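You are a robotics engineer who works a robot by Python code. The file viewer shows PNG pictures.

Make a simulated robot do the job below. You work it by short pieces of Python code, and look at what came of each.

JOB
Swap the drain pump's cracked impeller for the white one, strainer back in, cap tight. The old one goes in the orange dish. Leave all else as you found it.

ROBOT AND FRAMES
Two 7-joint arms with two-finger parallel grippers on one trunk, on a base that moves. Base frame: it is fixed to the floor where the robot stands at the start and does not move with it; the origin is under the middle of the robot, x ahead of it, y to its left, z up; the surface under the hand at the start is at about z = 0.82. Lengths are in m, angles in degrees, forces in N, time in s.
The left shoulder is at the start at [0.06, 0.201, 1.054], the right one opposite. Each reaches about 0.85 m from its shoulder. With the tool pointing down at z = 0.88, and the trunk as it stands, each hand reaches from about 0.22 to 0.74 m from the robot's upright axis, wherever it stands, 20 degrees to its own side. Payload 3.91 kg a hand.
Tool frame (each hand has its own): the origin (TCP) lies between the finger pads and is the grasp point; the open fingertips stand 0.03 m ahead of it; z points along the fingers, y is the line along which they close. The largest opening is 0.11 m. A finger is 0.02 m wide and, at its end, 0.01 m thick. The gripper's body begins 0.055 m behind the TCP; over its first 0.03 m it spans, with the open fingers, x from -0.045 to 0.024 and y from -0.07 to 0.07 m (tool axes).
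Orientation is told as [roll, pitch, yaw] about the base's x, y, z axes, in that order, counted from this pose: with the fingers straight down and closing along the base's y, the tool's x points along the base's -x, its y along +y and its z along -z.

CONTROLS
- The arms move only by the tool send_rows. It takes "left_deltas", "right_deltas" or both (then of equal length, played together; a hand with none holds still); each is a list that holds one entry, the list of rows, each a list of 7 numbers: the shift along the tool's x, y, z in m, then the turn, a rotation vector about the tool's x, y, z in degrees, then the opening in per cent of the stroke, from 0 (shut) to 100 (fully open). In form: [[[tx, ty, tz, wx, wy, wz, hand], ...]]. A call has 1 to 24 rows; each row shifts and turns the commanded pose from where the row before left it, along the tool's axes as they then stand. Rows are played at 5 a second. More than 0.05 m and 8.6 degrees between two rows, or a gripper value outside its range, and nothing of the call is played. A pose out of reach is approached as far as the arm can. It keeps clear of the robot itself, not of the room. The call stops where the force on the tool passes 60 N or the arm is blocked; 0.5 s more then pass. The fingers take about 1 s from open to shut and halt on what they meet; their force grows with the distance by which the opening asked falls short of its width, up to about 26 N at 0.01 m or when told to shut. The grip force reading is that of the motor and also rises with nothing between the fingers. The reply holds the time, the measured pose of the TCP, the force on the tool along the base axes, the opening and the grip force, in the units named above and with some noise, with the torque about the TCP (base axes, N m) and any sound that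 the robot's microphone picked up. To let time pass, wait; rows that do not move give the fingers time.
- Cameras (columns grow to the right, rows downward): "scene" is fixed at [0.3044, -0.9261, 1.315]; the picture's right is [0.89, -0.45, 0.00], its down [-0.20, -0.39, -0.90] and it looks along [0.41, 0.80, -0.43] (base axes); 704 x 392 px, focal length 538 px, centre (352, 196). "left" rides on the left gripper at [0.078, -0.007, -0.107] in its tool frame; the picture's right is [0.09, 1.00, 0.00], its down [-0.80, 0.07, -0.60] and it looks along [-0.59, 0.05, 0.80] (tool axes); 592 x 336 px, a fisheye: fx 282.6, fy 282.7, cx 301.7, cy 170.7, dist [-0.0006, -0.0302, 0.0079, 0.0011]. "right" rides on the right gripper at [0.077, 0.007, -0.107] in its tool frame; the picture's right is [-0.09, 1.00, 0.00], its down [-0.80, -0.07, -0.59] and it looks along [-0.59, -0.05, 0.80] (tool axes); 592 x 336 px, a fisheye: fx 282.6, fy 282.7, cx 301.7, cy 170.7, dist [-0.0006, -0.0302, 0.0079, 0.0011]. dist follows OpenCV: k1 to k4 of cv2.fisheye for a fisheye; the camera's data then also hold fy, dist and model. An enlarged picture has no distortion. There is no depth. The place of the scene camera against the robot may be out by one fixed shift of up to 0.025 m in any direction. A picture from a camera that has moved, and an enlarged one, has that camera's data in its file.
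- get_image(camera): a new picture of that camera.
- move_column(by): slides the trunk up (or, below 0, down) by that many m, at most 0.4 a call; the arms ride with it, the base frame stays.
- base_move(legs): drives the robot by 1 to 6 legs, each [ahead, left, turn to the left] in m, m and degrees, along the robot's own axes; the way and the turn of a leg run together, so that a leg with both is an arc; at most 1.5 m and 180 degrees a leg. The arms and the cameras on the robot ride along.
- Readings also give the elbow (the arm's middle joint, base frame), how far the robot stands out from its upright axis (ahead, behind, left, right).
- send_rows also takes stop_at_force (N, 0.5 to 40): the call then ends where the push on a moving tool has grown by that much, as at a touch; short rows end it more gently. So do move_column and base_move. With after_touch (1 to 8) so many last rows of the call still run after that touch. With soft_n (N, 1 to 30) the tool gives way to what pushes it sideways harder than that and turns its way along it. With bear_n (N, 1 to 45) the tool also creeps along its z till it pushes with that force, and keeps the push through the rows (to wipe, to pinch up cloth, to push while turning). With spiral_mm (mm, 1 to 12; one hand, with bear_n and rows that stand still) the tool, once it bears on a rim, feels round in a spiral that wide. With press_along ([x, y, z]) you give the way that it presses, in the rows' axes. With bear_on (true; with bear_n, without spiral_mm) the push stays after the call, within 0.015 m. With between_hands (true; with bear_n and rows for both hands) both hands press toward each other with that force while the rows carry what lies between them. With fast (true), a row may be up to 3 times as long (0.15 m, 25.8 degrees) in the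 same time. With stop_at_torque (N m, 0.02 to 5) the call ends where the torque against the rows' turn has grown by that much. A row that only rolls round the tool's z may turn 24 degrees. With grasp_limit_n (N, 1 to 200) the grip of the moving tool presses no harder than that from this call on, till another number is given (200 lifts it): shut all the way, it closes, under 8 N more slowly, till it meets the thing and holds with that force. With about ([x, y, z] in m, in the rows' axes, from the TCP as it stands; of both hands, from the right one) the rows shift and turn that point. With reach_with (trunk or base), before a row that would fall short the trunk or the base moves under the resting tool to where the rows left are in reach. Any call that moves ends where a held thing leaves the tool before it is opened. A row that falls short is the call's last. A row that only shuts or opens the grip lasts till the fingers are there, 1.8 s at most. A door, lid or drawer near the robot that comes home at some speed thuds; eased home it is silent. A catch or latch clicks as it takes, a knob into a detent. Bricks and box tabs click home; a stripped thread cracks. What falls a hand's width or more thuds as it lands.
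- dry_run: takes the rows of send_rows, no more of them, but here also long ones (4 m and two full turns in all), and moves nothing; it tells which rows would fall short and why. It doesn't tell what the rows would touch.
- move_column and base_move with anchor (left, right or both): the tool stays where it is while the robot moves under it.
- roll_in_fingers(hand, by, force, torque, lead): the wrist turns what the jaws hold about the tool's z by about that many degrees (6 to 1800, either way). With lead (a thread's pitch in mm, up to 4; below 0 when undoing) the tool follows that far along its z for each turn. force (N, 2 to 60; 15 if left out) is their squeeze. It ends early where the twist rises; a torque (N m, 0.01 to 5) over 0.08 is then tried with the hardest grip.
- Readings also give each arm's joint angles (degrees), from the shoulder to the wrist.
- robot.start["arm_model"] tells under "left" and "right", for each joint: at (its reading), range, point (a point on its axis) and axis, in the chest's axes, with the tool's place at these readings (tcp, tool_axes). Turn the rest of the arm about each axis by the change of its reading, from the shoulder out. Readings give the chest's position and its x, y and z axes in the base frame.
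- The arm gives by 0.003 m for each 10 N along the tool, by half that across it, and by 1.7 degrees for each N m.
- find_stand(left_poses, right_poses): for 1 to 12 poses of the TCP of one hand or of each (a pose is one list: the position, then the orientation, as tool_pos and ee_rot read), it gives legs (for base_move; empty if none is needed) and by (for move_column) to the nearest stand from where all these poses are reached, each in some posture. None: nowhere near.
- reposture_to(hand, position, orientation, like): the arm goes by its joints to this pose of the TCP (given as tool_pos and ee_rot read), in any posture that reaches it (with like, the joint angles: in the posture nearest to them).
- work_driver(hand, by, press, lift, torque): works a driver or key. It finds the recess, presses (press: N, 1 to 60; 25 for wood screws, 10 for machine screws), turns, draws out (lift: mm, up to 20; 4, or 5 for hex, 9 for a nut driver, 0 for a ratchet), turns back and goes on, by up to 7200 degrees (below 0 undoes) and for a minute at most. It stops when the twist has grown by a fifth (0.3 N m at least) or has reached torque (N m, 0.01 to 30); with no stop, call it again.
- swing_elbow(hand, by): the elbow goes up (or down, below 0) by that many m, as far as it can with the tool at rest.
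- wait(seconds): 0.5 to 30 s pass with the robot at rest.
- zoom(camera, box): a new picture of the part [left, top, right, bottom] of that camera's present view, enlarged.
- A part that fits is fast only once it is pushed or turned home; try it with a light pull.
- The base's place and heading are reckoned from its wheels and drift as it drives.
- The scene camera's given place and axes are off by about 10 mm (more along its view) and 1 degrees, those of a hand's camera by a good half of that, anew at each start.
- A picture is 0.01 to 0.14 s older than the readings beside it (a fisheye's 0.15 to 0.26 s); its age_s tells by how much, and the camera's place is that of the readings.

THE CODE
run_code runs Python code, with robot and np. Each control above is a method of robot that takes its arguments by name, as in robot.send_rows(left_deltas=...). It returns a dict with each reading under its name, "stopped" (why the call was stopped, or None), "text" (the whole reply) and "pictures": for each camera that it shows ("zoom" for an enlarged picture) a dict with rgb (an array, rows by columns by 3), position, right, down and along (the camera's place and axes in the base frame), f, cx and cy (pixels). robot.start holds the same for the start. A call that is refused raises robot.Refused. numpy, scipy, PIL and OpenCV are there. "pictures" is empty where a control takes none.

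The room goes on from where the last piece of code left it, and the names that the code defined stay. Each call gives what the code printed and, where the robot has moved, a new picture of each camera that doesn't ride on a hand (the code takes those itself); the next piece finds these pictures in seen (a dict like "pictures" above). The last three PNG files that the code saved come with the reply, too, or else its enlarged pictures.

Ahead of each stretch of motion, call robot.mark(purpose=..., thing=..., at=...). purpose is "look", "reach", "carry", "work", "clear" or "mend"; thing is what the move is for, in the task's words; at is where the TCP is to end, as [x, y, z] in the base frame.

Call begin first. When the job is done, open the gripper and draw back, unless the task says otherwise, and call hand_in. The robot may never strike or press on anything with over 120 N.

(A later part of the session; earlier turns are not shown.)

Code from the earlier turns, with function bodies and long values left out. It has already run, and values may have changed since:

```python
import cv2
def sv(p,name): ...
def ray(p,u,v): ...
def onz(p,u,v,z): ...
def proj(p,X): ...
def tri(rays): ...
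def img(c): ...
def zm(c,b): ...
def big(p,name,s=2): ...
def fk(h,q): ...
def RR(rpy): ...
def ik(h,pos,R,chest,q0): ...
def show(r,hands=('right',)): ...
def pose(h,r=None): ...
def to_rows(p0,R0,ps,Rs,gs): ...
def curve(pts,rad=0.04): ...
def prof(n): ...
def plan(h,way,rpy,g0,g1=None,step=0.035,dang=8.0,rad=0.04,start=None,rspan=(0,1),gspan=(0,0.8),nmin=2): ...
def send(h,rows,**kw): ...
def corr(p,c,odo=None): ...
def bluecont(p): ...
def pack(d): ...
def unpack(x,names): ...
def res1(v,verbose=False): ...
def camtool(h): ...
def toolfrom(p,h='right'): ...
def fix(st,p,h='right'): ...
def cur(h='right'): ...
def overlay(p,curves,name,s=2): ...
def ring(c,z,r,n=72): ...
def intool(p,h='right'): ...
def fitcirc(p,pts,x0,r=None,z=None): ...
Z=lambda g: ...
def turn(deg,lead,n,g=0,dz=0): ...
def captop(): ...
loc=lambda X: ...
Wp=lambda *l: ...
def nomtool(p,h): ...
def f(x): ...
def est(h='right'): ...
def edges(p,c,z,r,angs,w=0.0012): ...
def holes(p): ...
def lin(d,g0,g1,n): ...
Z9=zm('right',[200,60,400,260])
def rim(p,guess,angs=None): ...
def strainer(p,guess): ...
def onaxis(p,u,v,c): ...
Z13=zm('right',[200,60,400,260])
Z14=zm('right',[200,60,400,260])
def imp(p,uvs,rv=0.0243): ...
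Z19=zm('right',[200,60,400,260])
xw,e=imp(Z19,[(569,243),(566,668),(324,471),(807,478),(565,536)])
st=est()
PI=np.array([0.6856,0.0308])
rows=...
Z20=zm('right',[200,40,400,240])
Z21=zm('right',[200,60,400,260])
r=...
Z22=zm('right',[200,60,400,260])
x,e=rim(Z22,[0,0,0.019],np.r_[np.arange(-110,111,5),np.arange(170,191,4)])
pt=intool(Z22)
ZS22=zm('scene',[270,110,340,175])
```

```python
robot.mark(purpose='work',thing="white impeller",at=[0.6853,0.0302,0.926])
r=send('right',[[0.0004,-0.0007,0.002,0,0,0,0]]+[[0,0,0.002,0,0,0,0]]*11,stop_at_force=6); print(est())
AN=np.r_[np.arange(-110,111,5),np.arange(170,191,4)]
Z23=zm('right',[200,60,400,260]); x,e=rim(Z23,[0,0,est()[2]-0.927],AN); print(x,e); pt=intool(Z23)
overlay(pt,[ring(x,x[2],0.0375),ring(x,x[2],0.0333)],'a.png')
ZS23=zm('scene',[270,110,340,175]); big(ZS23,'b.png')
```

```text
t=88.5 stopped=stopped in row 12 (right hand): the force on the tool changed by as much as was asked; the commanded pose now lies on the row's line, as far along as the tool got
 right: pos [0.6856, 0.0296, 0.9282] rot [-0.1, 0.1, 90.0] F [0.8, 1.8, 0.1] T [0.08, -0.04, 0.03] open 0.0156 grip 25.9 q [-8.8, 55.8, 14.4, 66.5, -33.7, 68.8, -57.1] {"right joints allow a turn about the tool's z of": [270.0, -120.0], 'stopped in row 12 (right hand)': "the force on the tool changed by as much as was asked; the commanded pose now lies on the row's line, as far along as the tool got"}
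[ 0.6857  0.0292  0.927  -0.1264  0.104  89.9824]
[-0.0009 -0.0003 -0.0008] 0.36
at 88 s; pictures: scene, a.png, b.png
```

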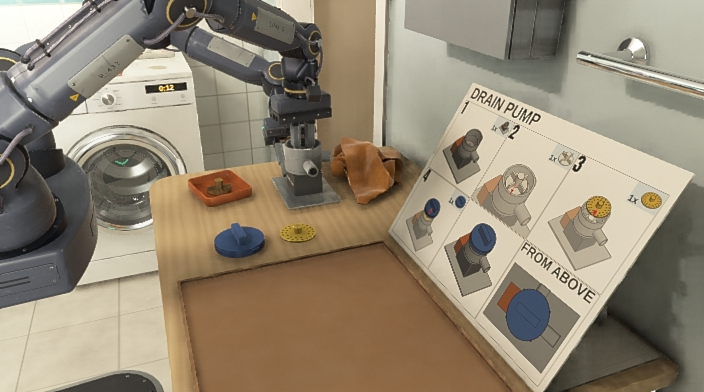

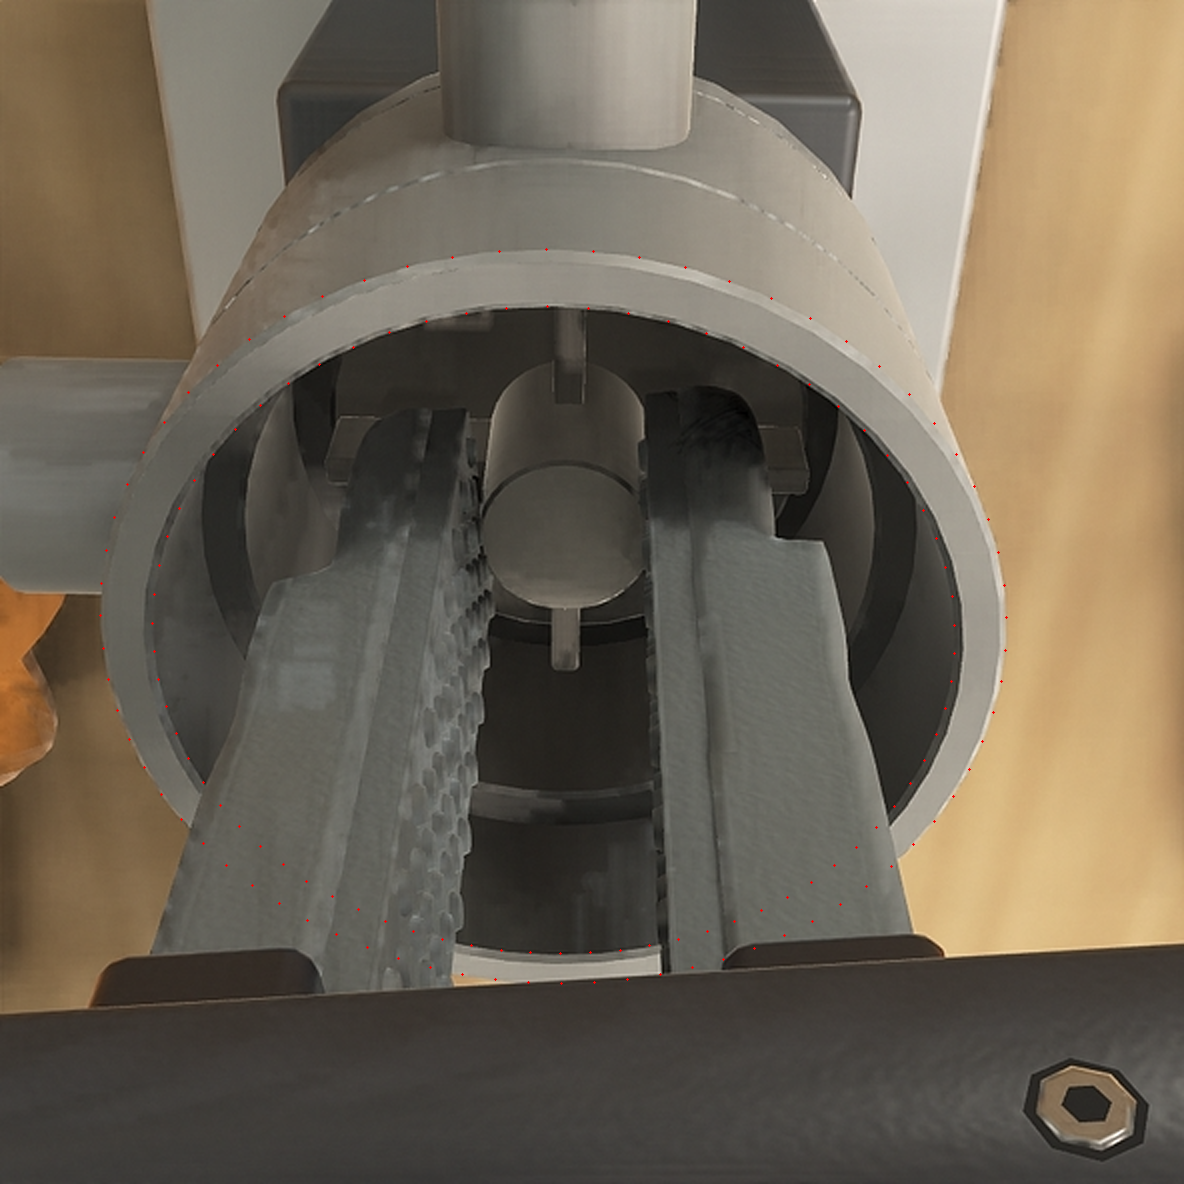

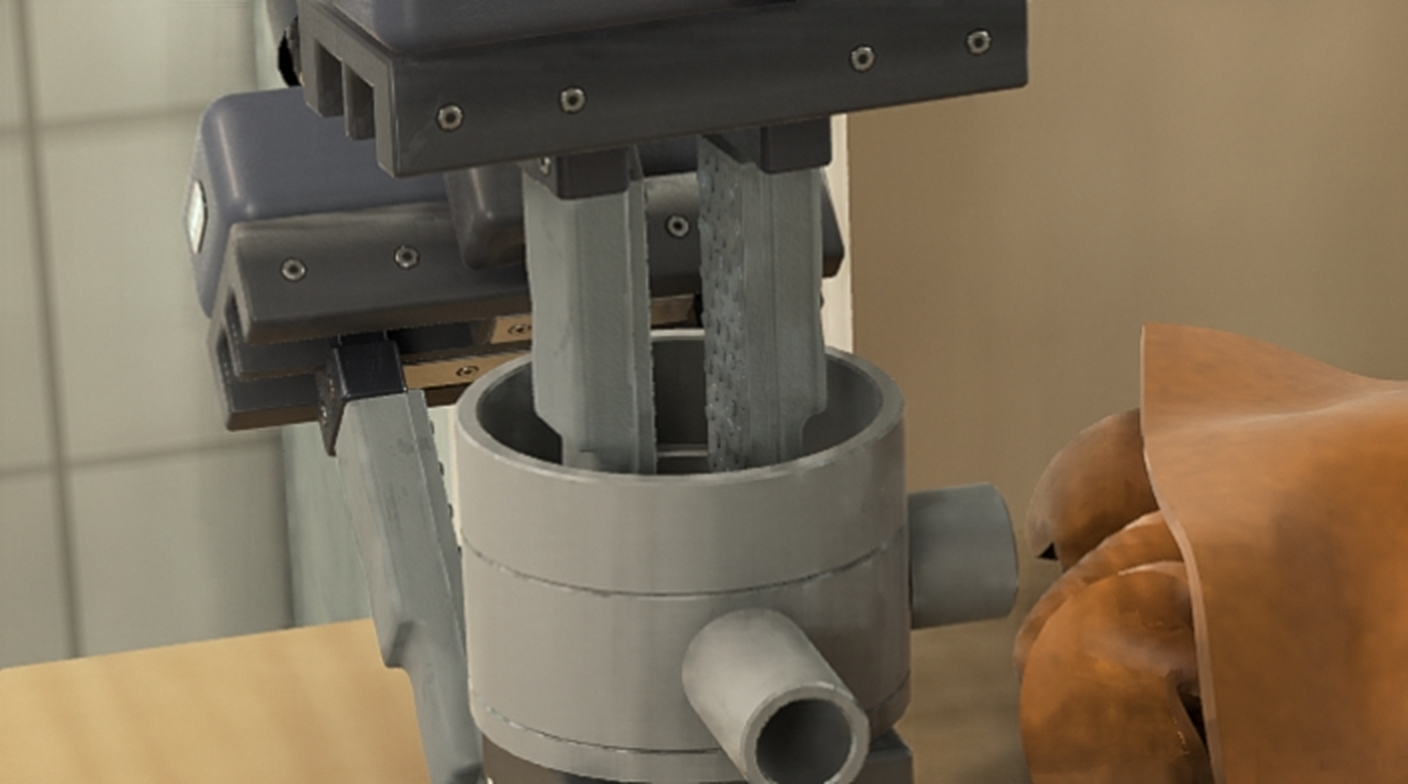

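```python
r=send('right',[[-0.0005,0,0.002,0,0,0,0],[0,0,0.002,0,0,0,0],[0,0,0.0015,0,0,0,0],Z(0),Z(0)]); print(est()); print([l for l in r['text'].split('\n') if 'sound' in l or 'click' in l or 'heard' in l])
Z24=zm('right',[200,60,400,260]); x,e=rim(Z24,[0,0,-0.001],AN); print(x,e); pt=intool(Z24)
overlay(pt,[ring(x,x[2],0.0375),ring(x,x[2],0.0333)],'a.png')
ZS24=zm('scene',[270,110,340,175]); big(ZS24,'b.png')
```

```text
t=89.5 stopped=None
 right: pos [0.6856, 0.0297, 0.9281] rot [-0.1, 0.2, 90.0] F [-1.0, -2.6, 12.6] T [-0.01, -0.03, 0.02] open 0.0156 grip 25.6 q [-8.9, 56.1, 14.4, 66.2, -33.7, 68.9, -57.1] {'left_mean force': [1.2, -0.91, -0.3], 'right_mean force': [-1.13, -2.1, 11.51], "right joints allow a turn about the tool's z of": [270.0, -120.0]}
[ 0.6858  0.0293  0.9269 -0.1468  0.2083 89.9744]
[]
[-0.0007 -0.0001 -0.0011] 0.36
at 90 s; pictures: scene, a.png, b.png
```

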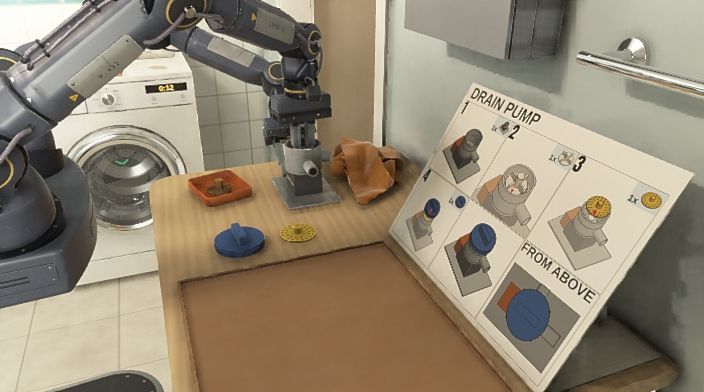

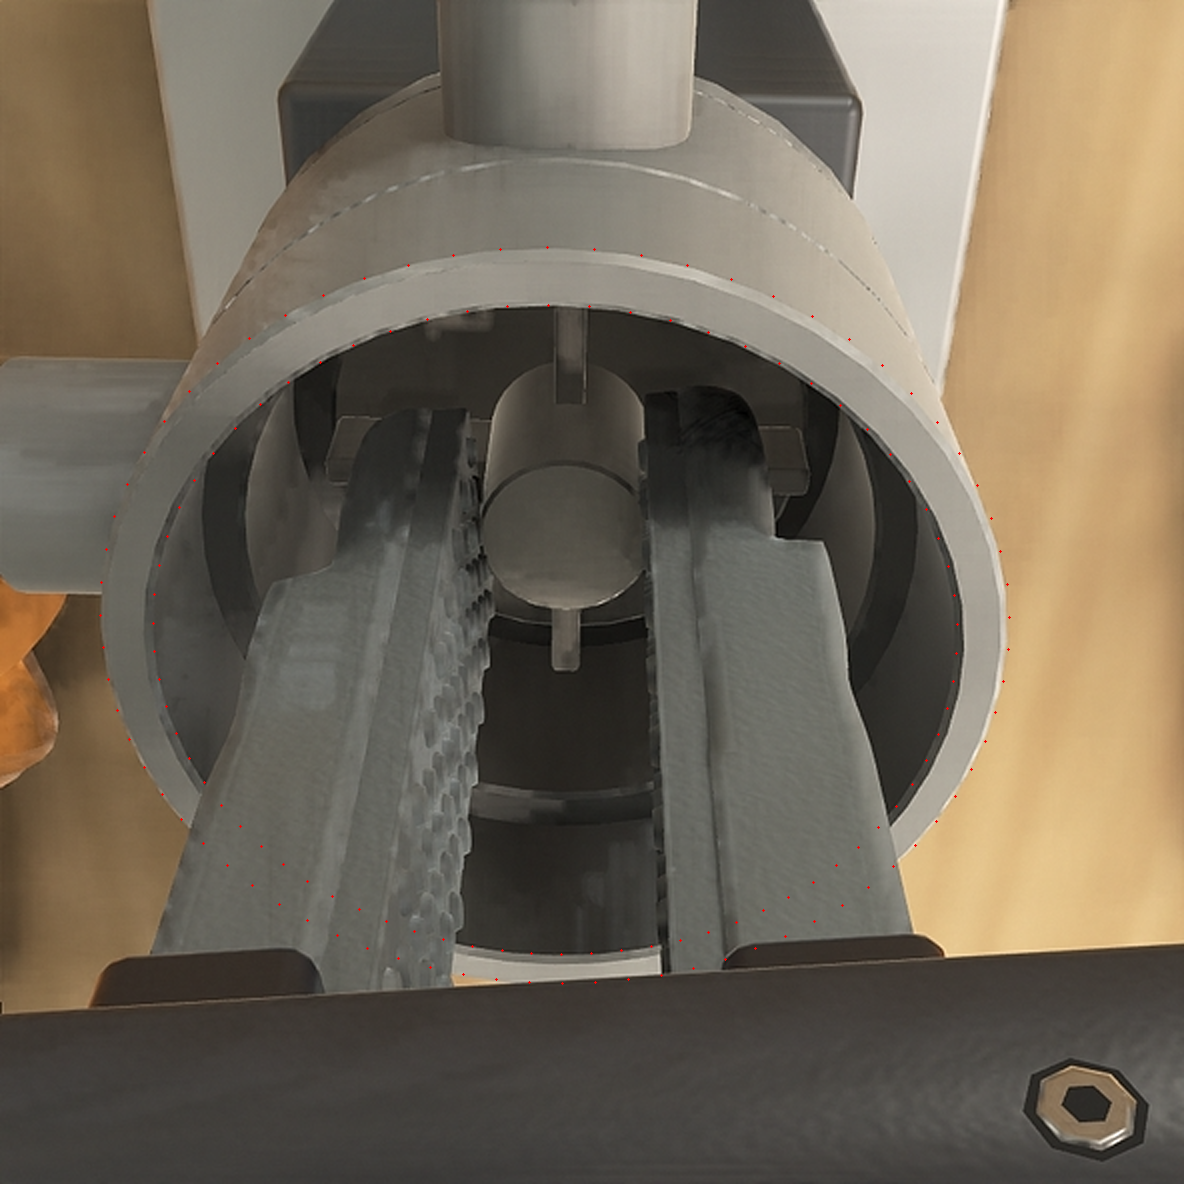

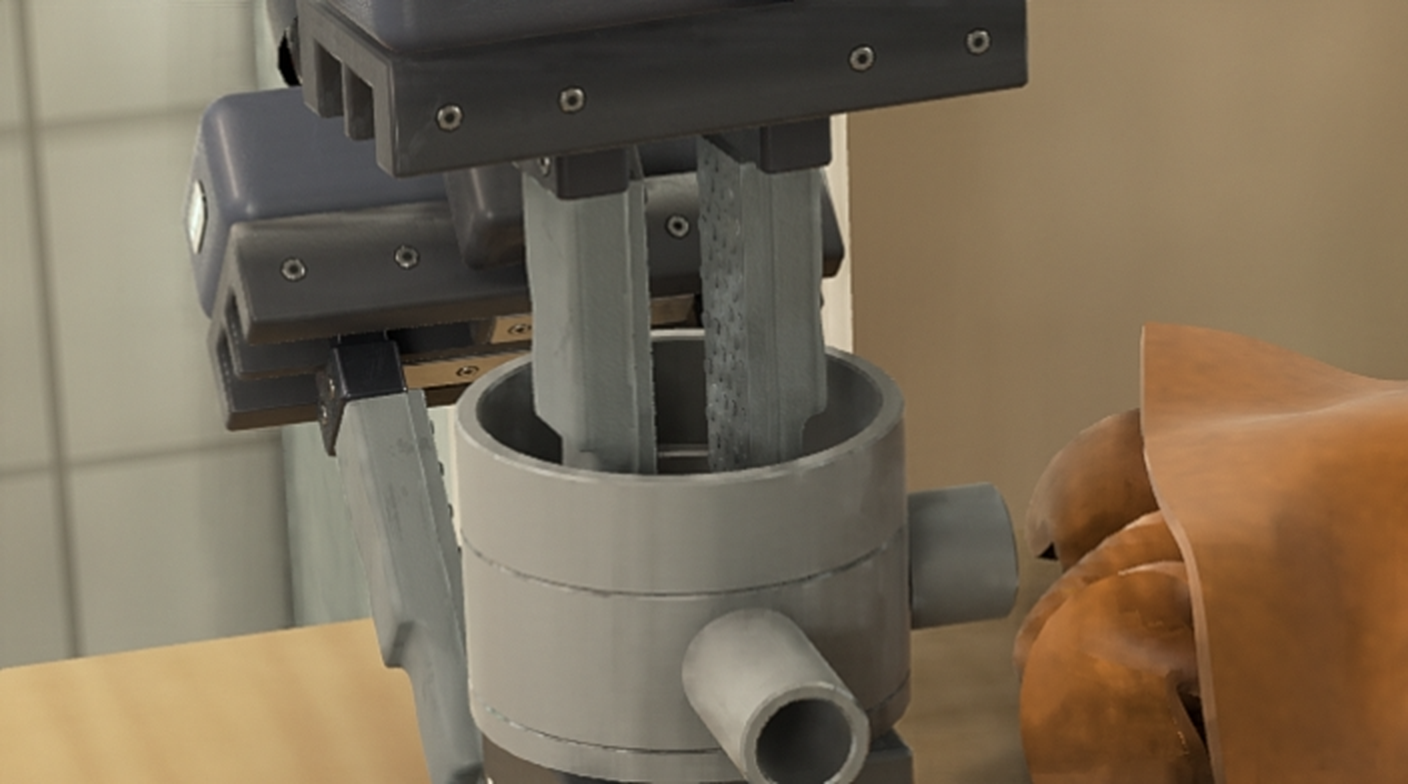

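```python
r=send('right',[[0.0002,0,-0.003,0,0,0,0],[0,0,-0.002,0,0,0,0],[0,0,-0.001,0,0,0,0],Z(0),Z(0),Z(0)]); print(est())
Z25=zm('right',[200,60,400,260]); x,e=rim(Z25,[0,0,-0.001],AN); print(x,e); pt=intool(Z25)
overlay(pt,[ring(x,x[2],0.0375),ring(x,x[2],0.0333)],'a.png')
ZS25=zm('scene',[270,110,340,175]); big(ZS25,'b.png')
def shift(a,b,box):
    f=lambda p:cv2.cvtColor(p['rgb'],cv2.COLOR_RGB2GRAY)[box[1]:box[3],box[0]:box[2]].astype(np.float32)
    w=np.eye(2,3,dtype=np.float32); return cv2.findTransformECC(f(a),f(b),w,cv2.MOTION_TRANSLATION)[1][:,2]
print(shift(ZS24,ZS25,[205,10,510,70]))
```

```text
t=90.8 stopped=None
 right: pos [0.6857, 0.0293, 0.9281] rot [0.0, 0.2, 90.0] F [0.6, 0.3, -0.2] T [-0.02, 0.05, 0.06] open 0.0156 grip 25.9 q [-9.0, 56.0, 14.4, 66.2, -33.6, 69.0, -57.1] {'left_mean force': [-0.04, -1.53, -0.21], 'right_mean force': [0.19, -0.31, -0.05], "right joints allow a turn about the tool's z of": [270.0, -120.0]}
[ 0.6854  0.0294  0.9269 -0.0112  0.2361 89.9694]
[ 0.      0.0001 -0.0012] 0.4
[ 0.2126 -1.1626]
at 91 s; pictures: scene, a.png, b.png
```

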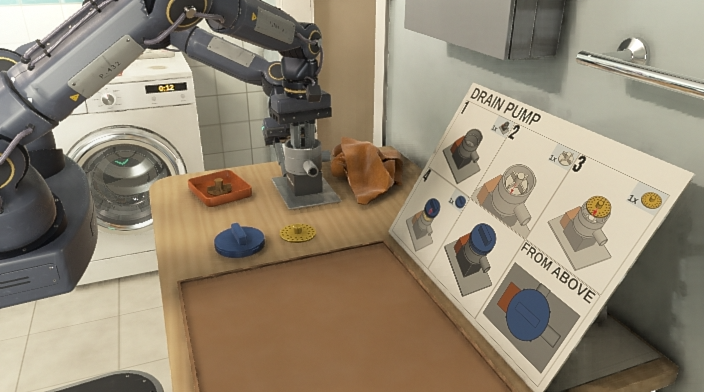

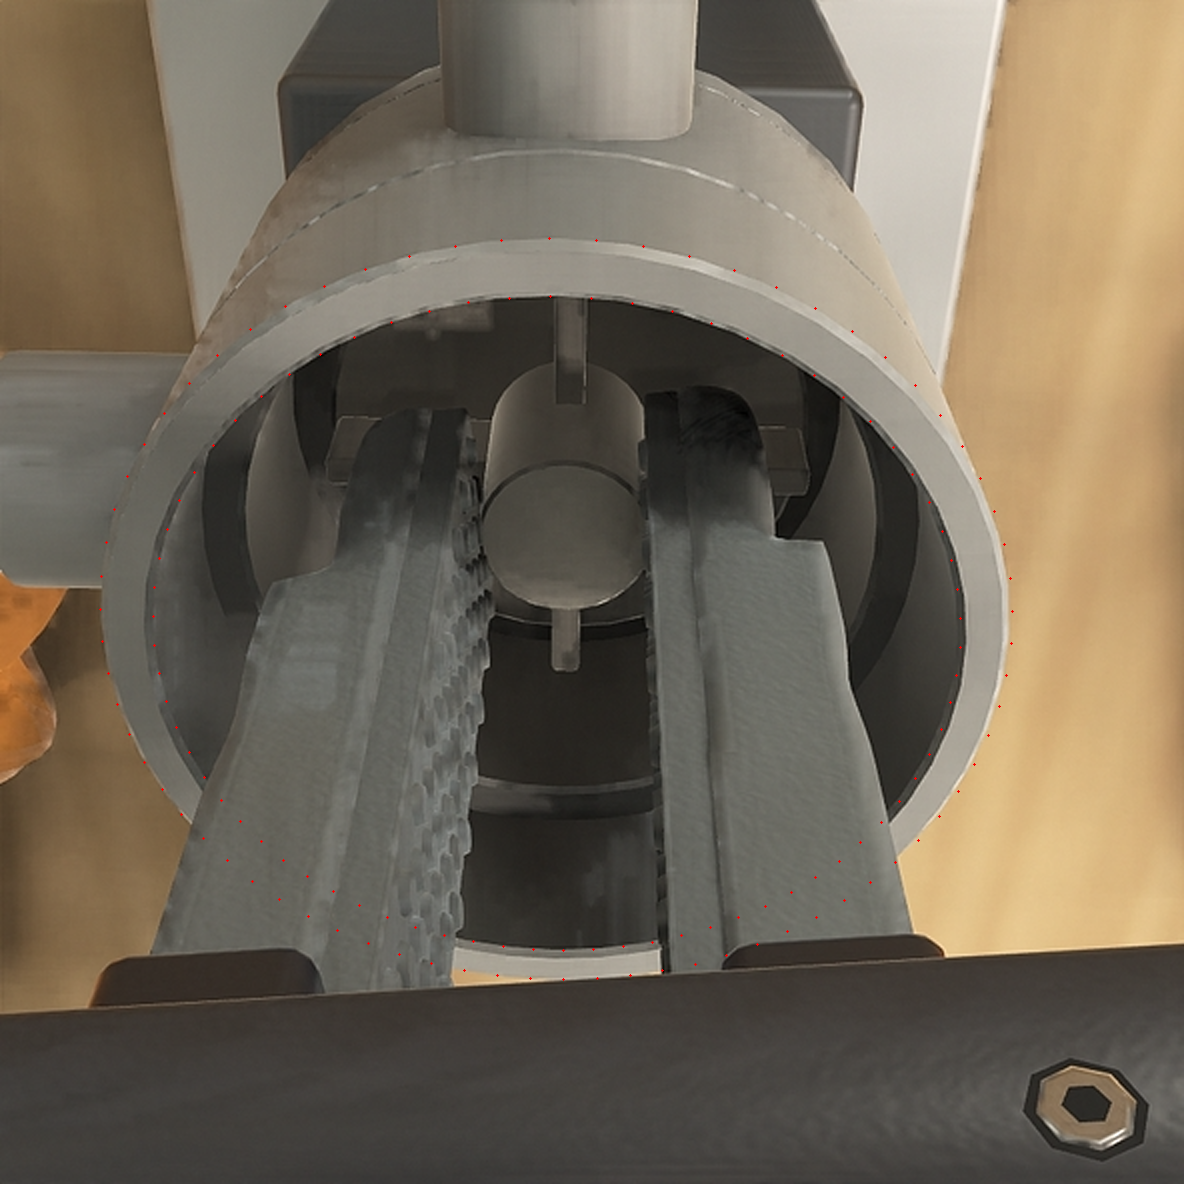

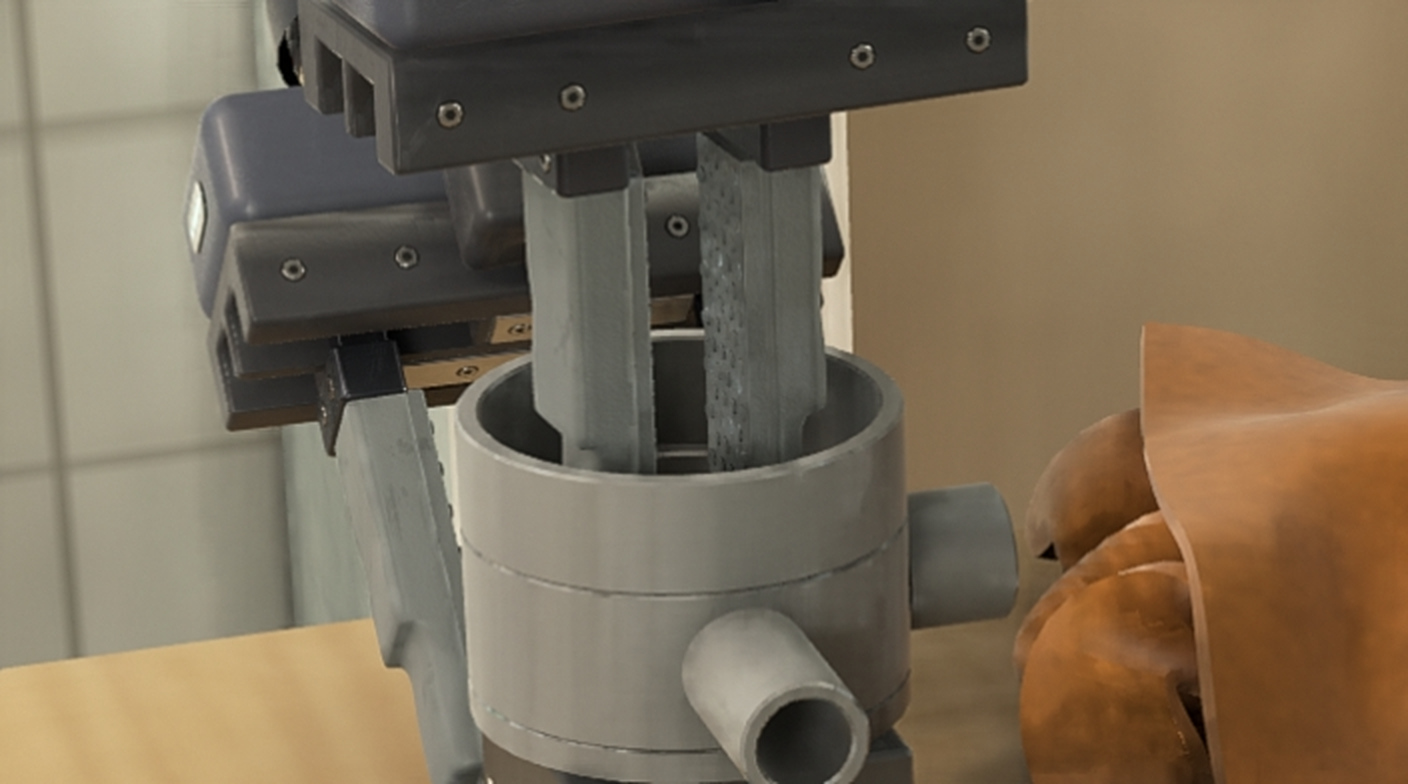

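```python
r=send('right',[[0,0,0.003,0,0,0,0]]*3+[[0,0,0.002,0,0,0,0],Z(0),Z(0)]); ZS26=zm('scene',[270,110,340,175]); print(shift(ZS24,ZS26,[205,10,510,70]))
Z26=zm('right',[200,60,400,260]); print(rim(Z26,[0,0,-0.001],AN)); big(Z26,'a.png')
r=send('right',[[0,0,-0.005,0,0,0,0],[0,0,-0.004,0,0,0,0],[0,0,-0.002,0,0,0,0],[0,0,-0.0008,0,0,0,0],Z(0),Z(0),Z(0)]); ZS27=zm('scene',[270,110,340,175]); print(shift(ZS24,ZS27,[205,10,510,70]))
Z27=zm('right',[200,60,400,260]); print(rim(Z27,[0,0,0.0],AN)); big(Z27,'b.png')
```

```text
t=92.1 stopped=None
 right: pos [0.6859, 0.0295, 0.9263] rot [-0.3, 0.1, 90.1] F [-3.9, -1.7, 20.5] T [-0.02, 0.13, 0.03] open 0.0157 grip 26.5 q [-8.9, 56.2, 14.3, 66.2, -33.7, 68.5, -57.2] {'left_mean force': [2.0, -0.92, 0.27], 'right_mean force': [-3.65, -1.99, 21.05], "right joints allow a turn about the tool's z of": [270.0, -120.0]}
[-0.6052  2.2725]
(array([-0.0001, -0.0001, -0.0015]), np.float64(0.39))
t=93.6 stopped=None
 right: pos [0.6852, 0.0308, 0.9281] rot [-0.1, 0.2, 90.1] F [-0.6, -0.5, 0.1] T [-0.02, -0.01, -0.03] open 0.0156 grip 26.1 q [-9.1, 56.0, 14.3, 66.2, -33.6, 69.0, -57.1] {'left_mean force': [-0.09, -1.27, 0.0], 'right_mean force': [0.34, 0.01, 0.29], "right joints allow a turn about the tool's z of": [270.0, -120.0]}
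[ 0.081  -2.7588]
(array([ 0.0002,  0.0003, -0.0007]), np.float64(0.41))
at 94 s; pictures: scene, a.png, b.png
```

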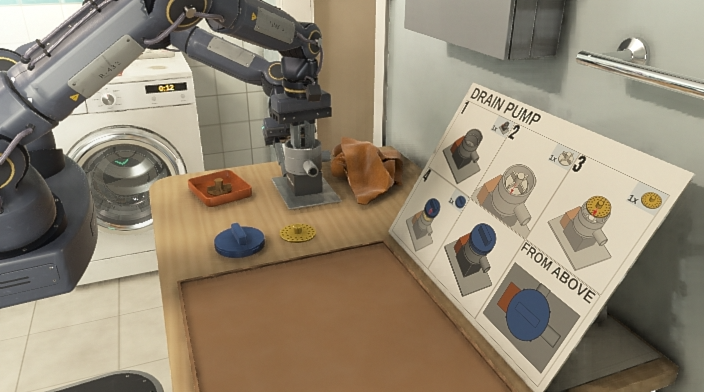

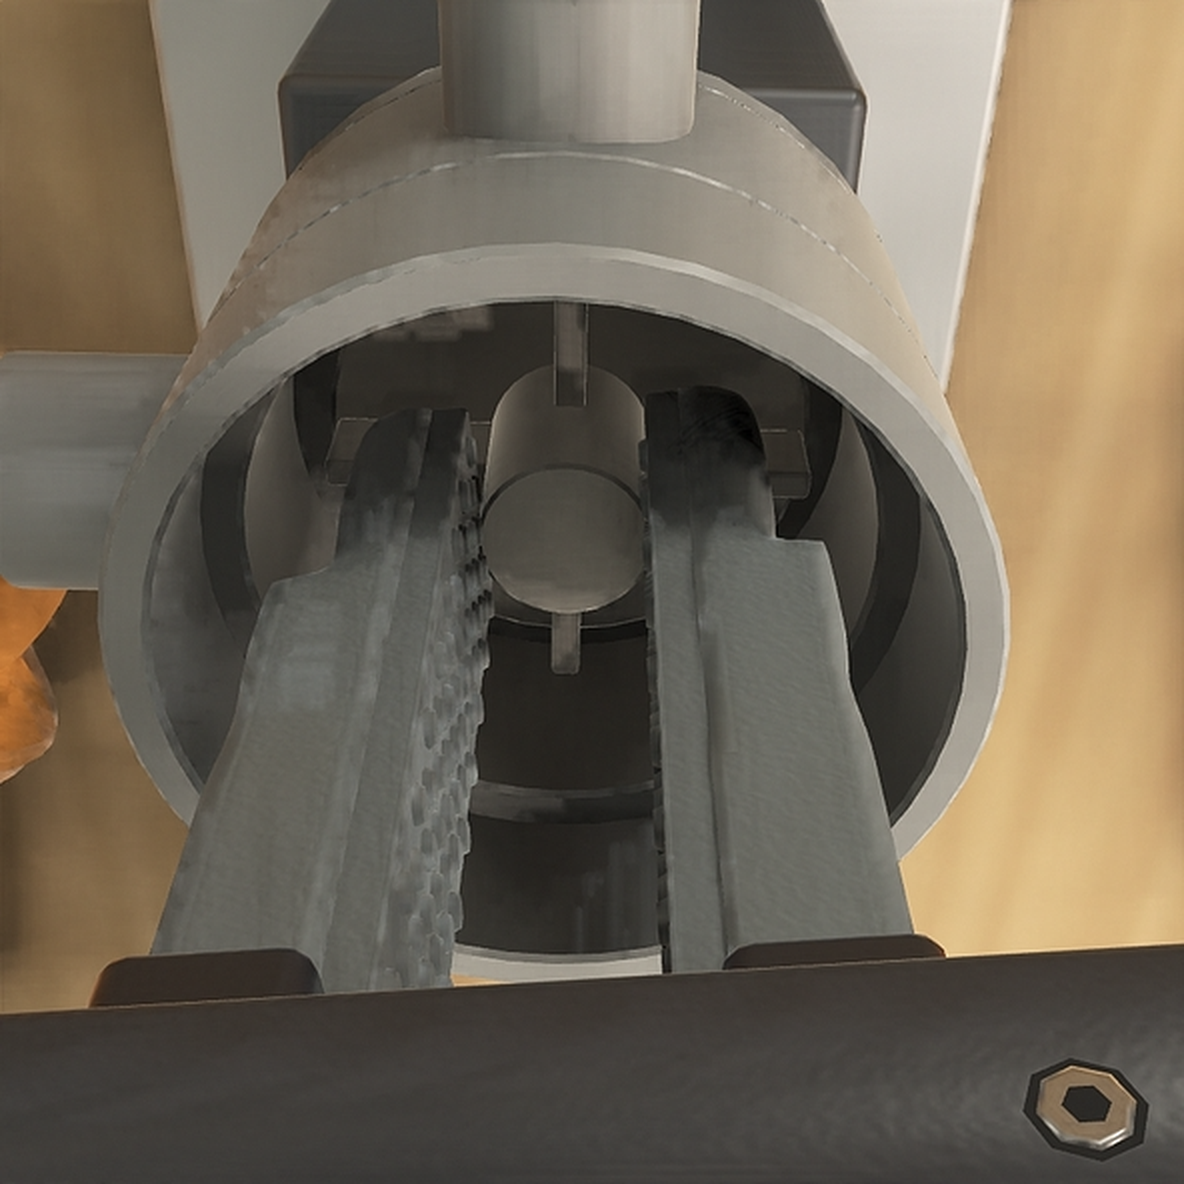

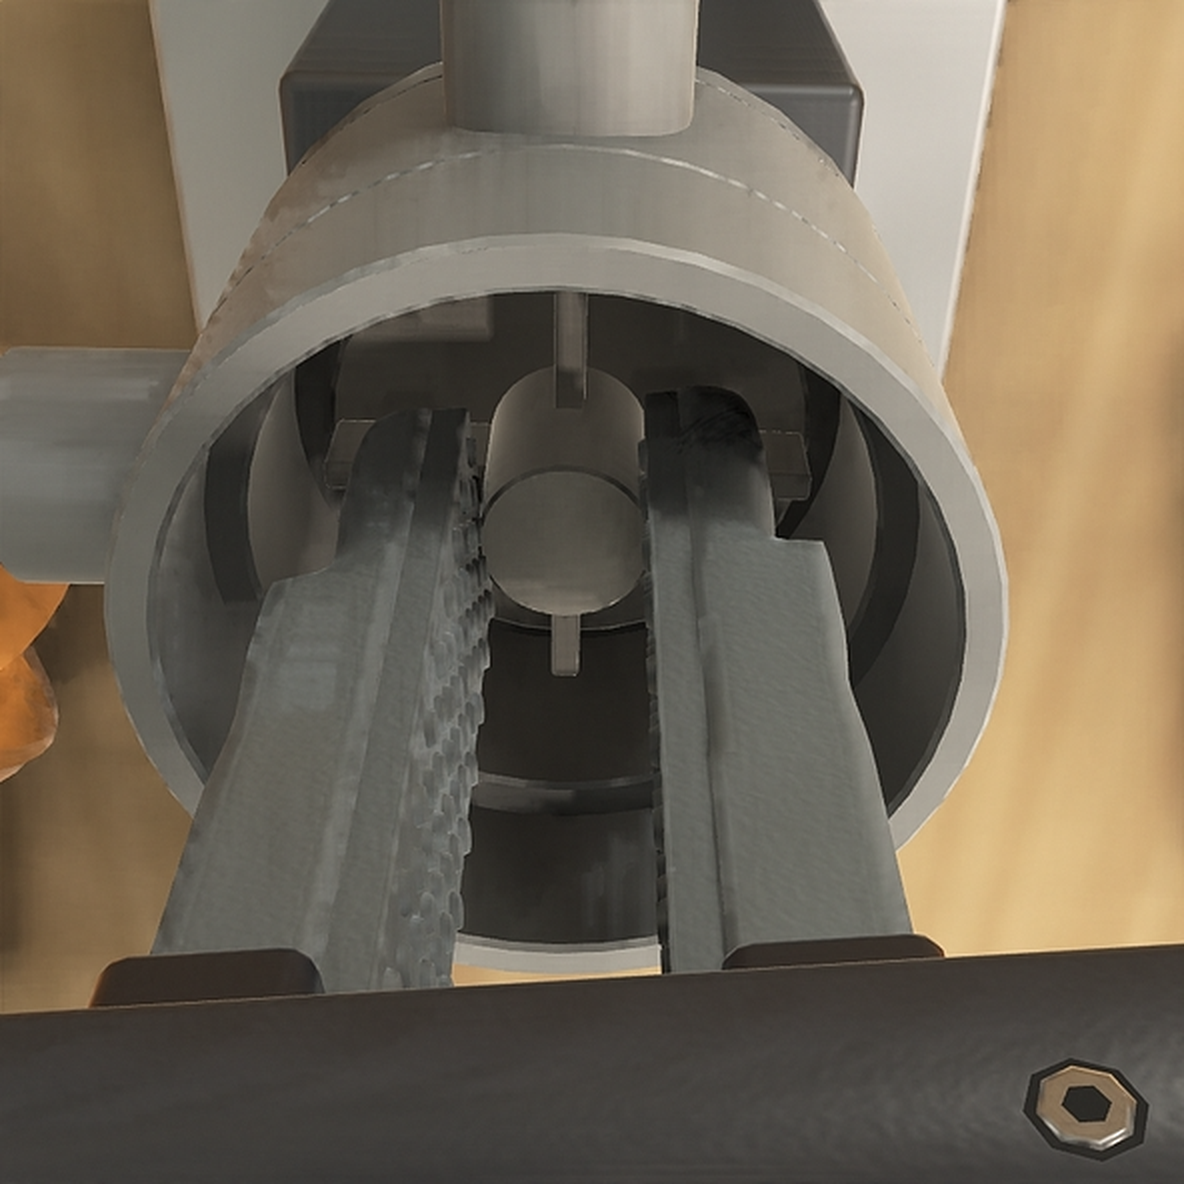

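```python
r=send('right',[[0,0.0002,0.0015,0,0,0,0],[0,0,0.0012,0,0,0,0],Z(0),Z(0)])
robot.mark(purpose='clear',thing="white impeller",at=[0.6855,0.030,0.98])
r=send('right',[[0,0,-0.001,0,0,0,23.5],Z(23.5),Z(23.5)])
if r['right_opening']>0.022:
    r=send('right',lin([0,0,-0.054],23.5,23.5,5)+[Z(23.5)])
    Z28=zm('right',[225,45,375,195]); x,e=rim(Z28,[0,0,0.053],AN); print(x,e); pt=intool(Z28)
    overlay(pt,[ring(x,x[2],0.0375),ring(x,x[2],0.0333),ring(x,x[2]+0.0226,0.0083,24)],'a.png')
```

```text
t=94.5 stopped=None
 right: pos [0.6862, 0.0307, 0.9264] rot [-0.2, 0.1, 90.1] F [0.7, -0.1, 2.7] T [0.02, -0.06, 0.02] open 0.0156 grip 25.7 q [-9.0, 56.0, 14.2, 66.5, -33.6, 68.6, -57.1] {'left_mean force': [-0.01, -0.93, 0.12], 'right_mean force': [-0.24, 0.02, 1.34], "right joints allow a turn about the tool's z of": [270.0, -120.0]}
t=95.2 stopped=None
 right: pos [0.6858, 0.0303, 0.9265] rot [-0.2, 0.1, 90.1] F [0.3, 0.4, 0.3] T [0.0, -0.02, -0.02] open 0.0258 grip 0.1 q [-8.9, 55.9, 14.2, 66.6, -33.6, 68.6, -57.1] {'left_mean force': [-0.04, -1.34, 0.17], 'right_mean force': [0.21, 0.34, 0.02], "right joints allow a turn about the tool's z of": [270.0, -120.0]}
t=97.1 stopped=None
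 right: pos [0.683, 0.0301, 0.9808] rot [-0.2, 0.1, 90.1] F [-0.2, 1.1, 0.3] T [0.01, 0.02, 0.0] open 0.0258 grip 0.0 q [-10.5, 52.2, 15.2, 63.4, -32.0, 75.4, -58.4] {"right joints allow a turn about the tool's z of": [270.0, -120.0]}
[-0.0005 -0.0005  0.0516] 0.29
at 97 s; pictures: scene, a.png
```

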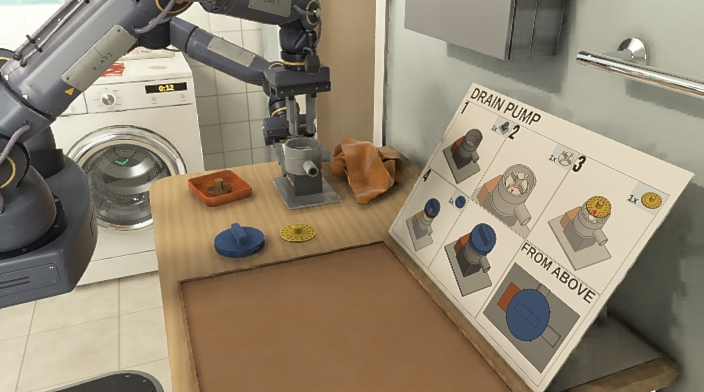

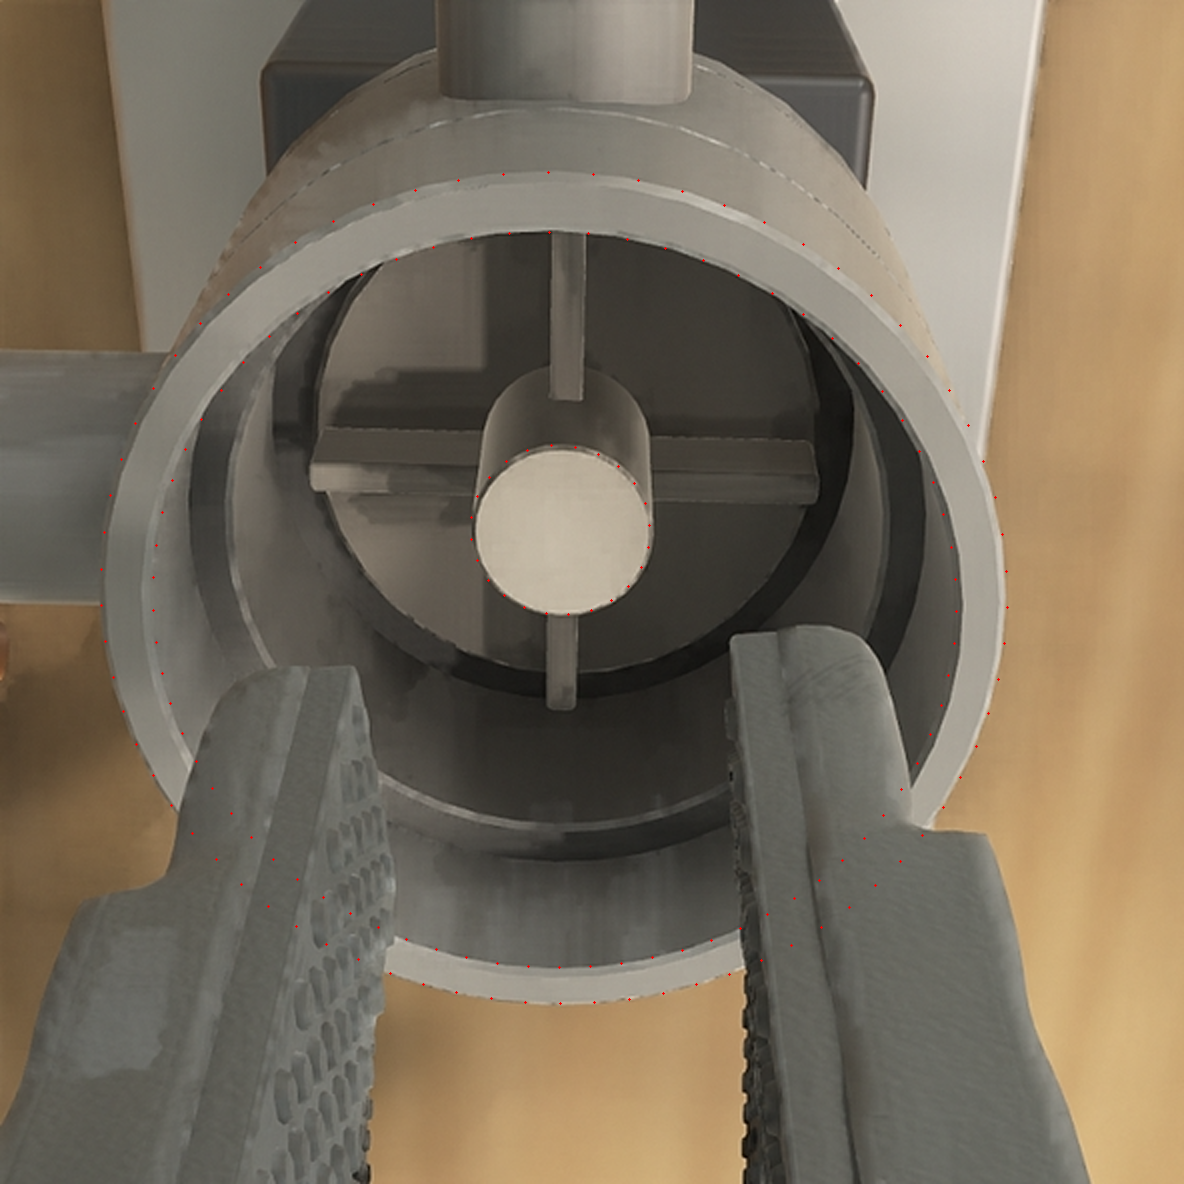

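```python
print('hub depth under rim',onaxis(pt,563/2,530/2,x)[2]-x[2],'vane',onaxis(pt,563/2,483/2,x)[2]-x[2],'(old 0.0226, 0.0338)')
st=est(); SP=np.array([0.606,-0.135])
robot.mark(purpose='reach',thing="strainer",at=[*map(float,SP),0.857])
rows=plan('right',[[0.668,-0.005,0.992],[0.618,-0.11,0.975],[*SP,0.93],[*SP,0.882]],[0,0,90],23.5,28,start=st,rad=0.03)
r=send('right',rows+[Z(28)]); print(est())
Z29=zm('right',[200,60,400,260]); xs=strainer(Z29,[0,0,0.057]); print(xs); big(Z29,'a.png')
```

```text
hub depth under rim 0.023188488765695917 vane 0.03438091781457221 (old 0.0226, 0.0338)
t=99.5 stopped=None
 right: pos [0.6054, -0.1365, 0.8837] rot [0.0, 0.4, 89.9] F [-0.1, -1.0, 0.8] T [-0.02, -0.03, 0.01] open 0.0316 grip 0.0 q [9.4, 40.2, 10.3, 93.6, -35.6, 51.8, -67.8] {"right joints allow a turn about the tool's z of": [310.0, -120.0]}
[ 0.606  -0.1366  0.8838 -0.0218  0.5094 89.9573]
(array([-0.0037, -0.0003,  0.0608]), 29, np.float64(0.041))
at 100 s; pictures: scene, a.png
```

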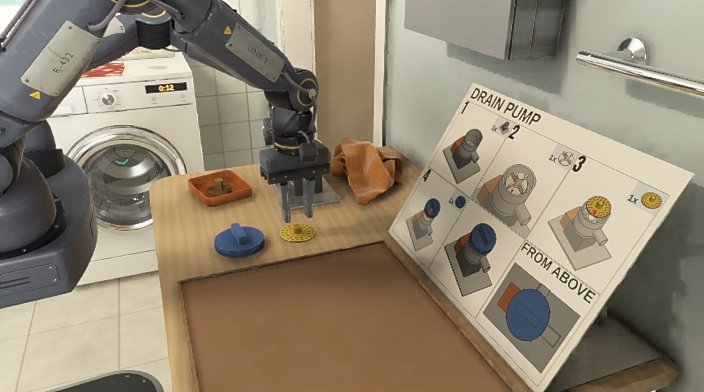

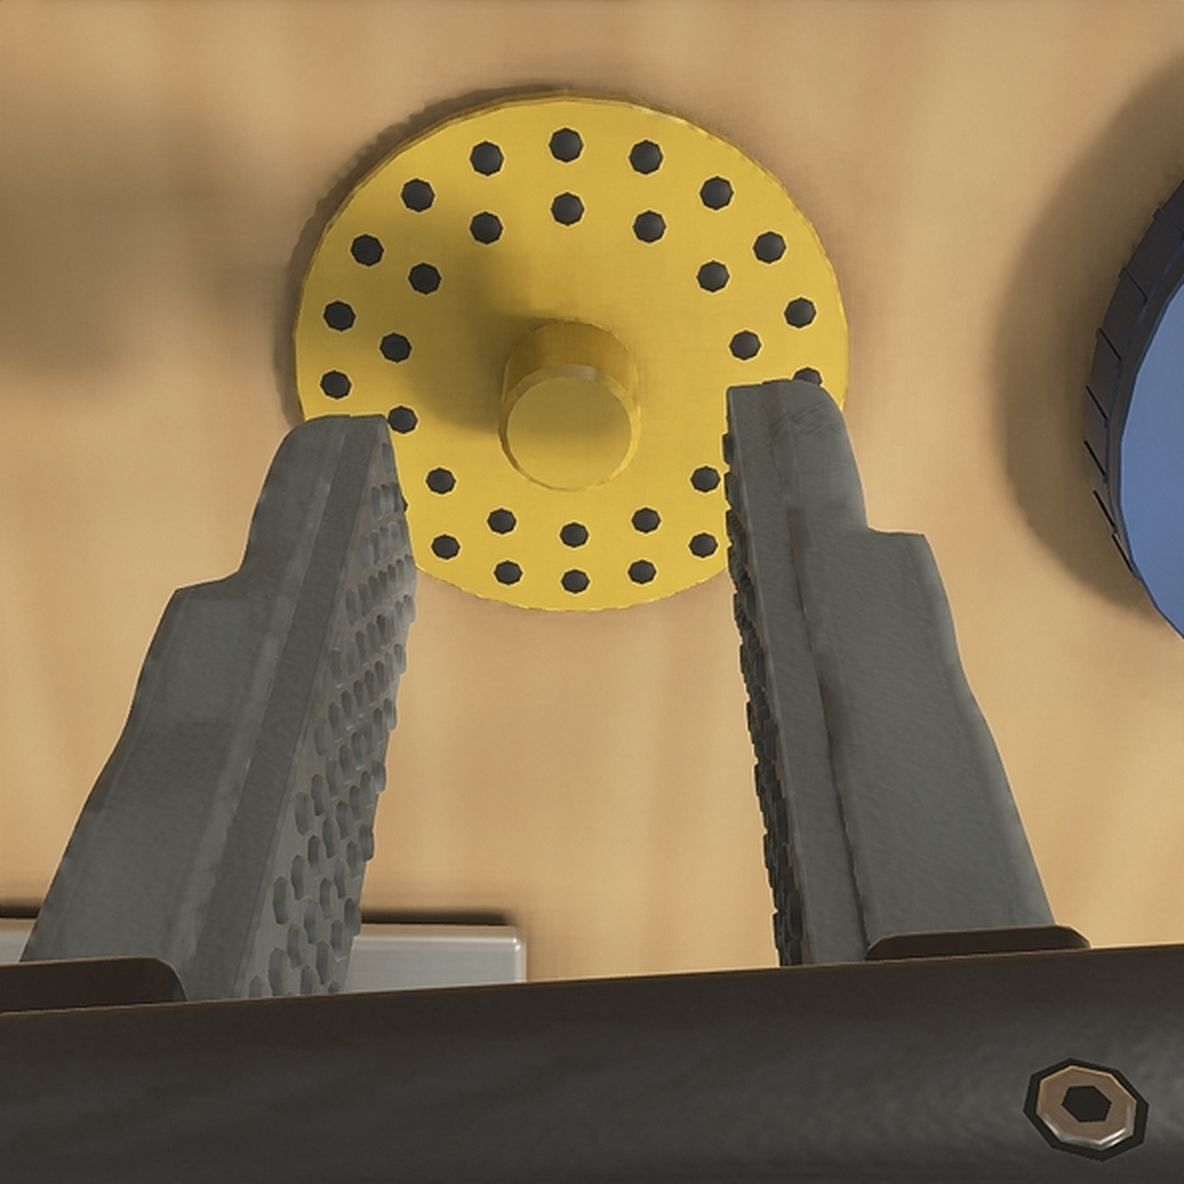

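```python
rows=lin([-0.0025,-0.0002,0.0262],28,25,4); rows[0][4]=-0.3
r=send('right',rows+[Z(0),Z(0)]); st=est(); print(st)
Z30=zm('right',[200,60,400,260]); xs=strainer(Z30,[0,0,0.033]); print(xs); big(Z30,'a.png')
if abs(r['right_opening']-0.0143)<0.001 and abs(xs[0][0])<0.003 and xs[0][2]<0.036:
    robot.mark(purpose='carry',thing="strainer",at=[0.6856,0.030,0.9446])
    rows=plan('right',[[st[0],st[1],0.93],[0.65,-0.045,1.0],[0.686,0.0285,0.997],[0.686,0.0285,0.976]],[0,0.1,90],0,start=st,rad=0.03)
    r=send('right',rows+[Z(0)]); print(est())
    Z31=zm('right',[200,50,400,250]); xs=strainer(Z31,[0,0,0.033]); print(xs); x,e=rim(Z31,[0,0,est()[2]-0.927],np.arange(-80,81,4)); print(x,e); pt=intool(Z31)
    overlay(pt,[ring(x,x[2],0.0375),ring(x,x[2],0.0333)],'b.png'); ZS31=zm('scene',[270,110,340,175]); big(ZS31,'c.png')
```

```text
t=101.6 stopped=None
 right: pos [0.6054, -0.1328, 0.8576] rot [-0.1, 0.1, 90.1] F [-0.9, -0.3, 0.0] T [-0.01, -0.02, 0.01] open 0.0143 grip 25.8 q [9.7, 43.2, 9.4, 94.1, -36.8, 48.1, -66.8] {'left_mean force': [-0.02, 0.48, 0.29], 'right_mean force': [0.15, 0.5, -0.23], "right joints allow a turn about the tool's z of": [310.0, -120.0]}
[ 0.6058 -0.1336  0.8568 -0.0934  0.0981 90.0842]
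(array([0.0002, 0.0001, 0.0332]), 21, np.float64(0.029))
t=104.2 stopped=None
 right: pos [0.6871, 0.0298, 0.9756] rot [0.3, 0.0, 89.6] F [-0.9, -0.1, -0.5] T [0.02, 0.03, 0.03] open 0.0143 grip 26.2 q [-11.0, 53.0, 14.0, 62.6, -31.1, 75.3, -58.7] {"right joints allow a turn about the tool's z of": [270.0, -120.0]}
[ 0.6869  0.03    0.975   0.2778  0.044  89.5639]
(array([0.0002, 0.0001, 0.0332]), 22, np.float64(0.031))
[-0.      0.0015  0.0466] 0.53
at 104 s; pictures: scene, a.png, b.png, c.png
```

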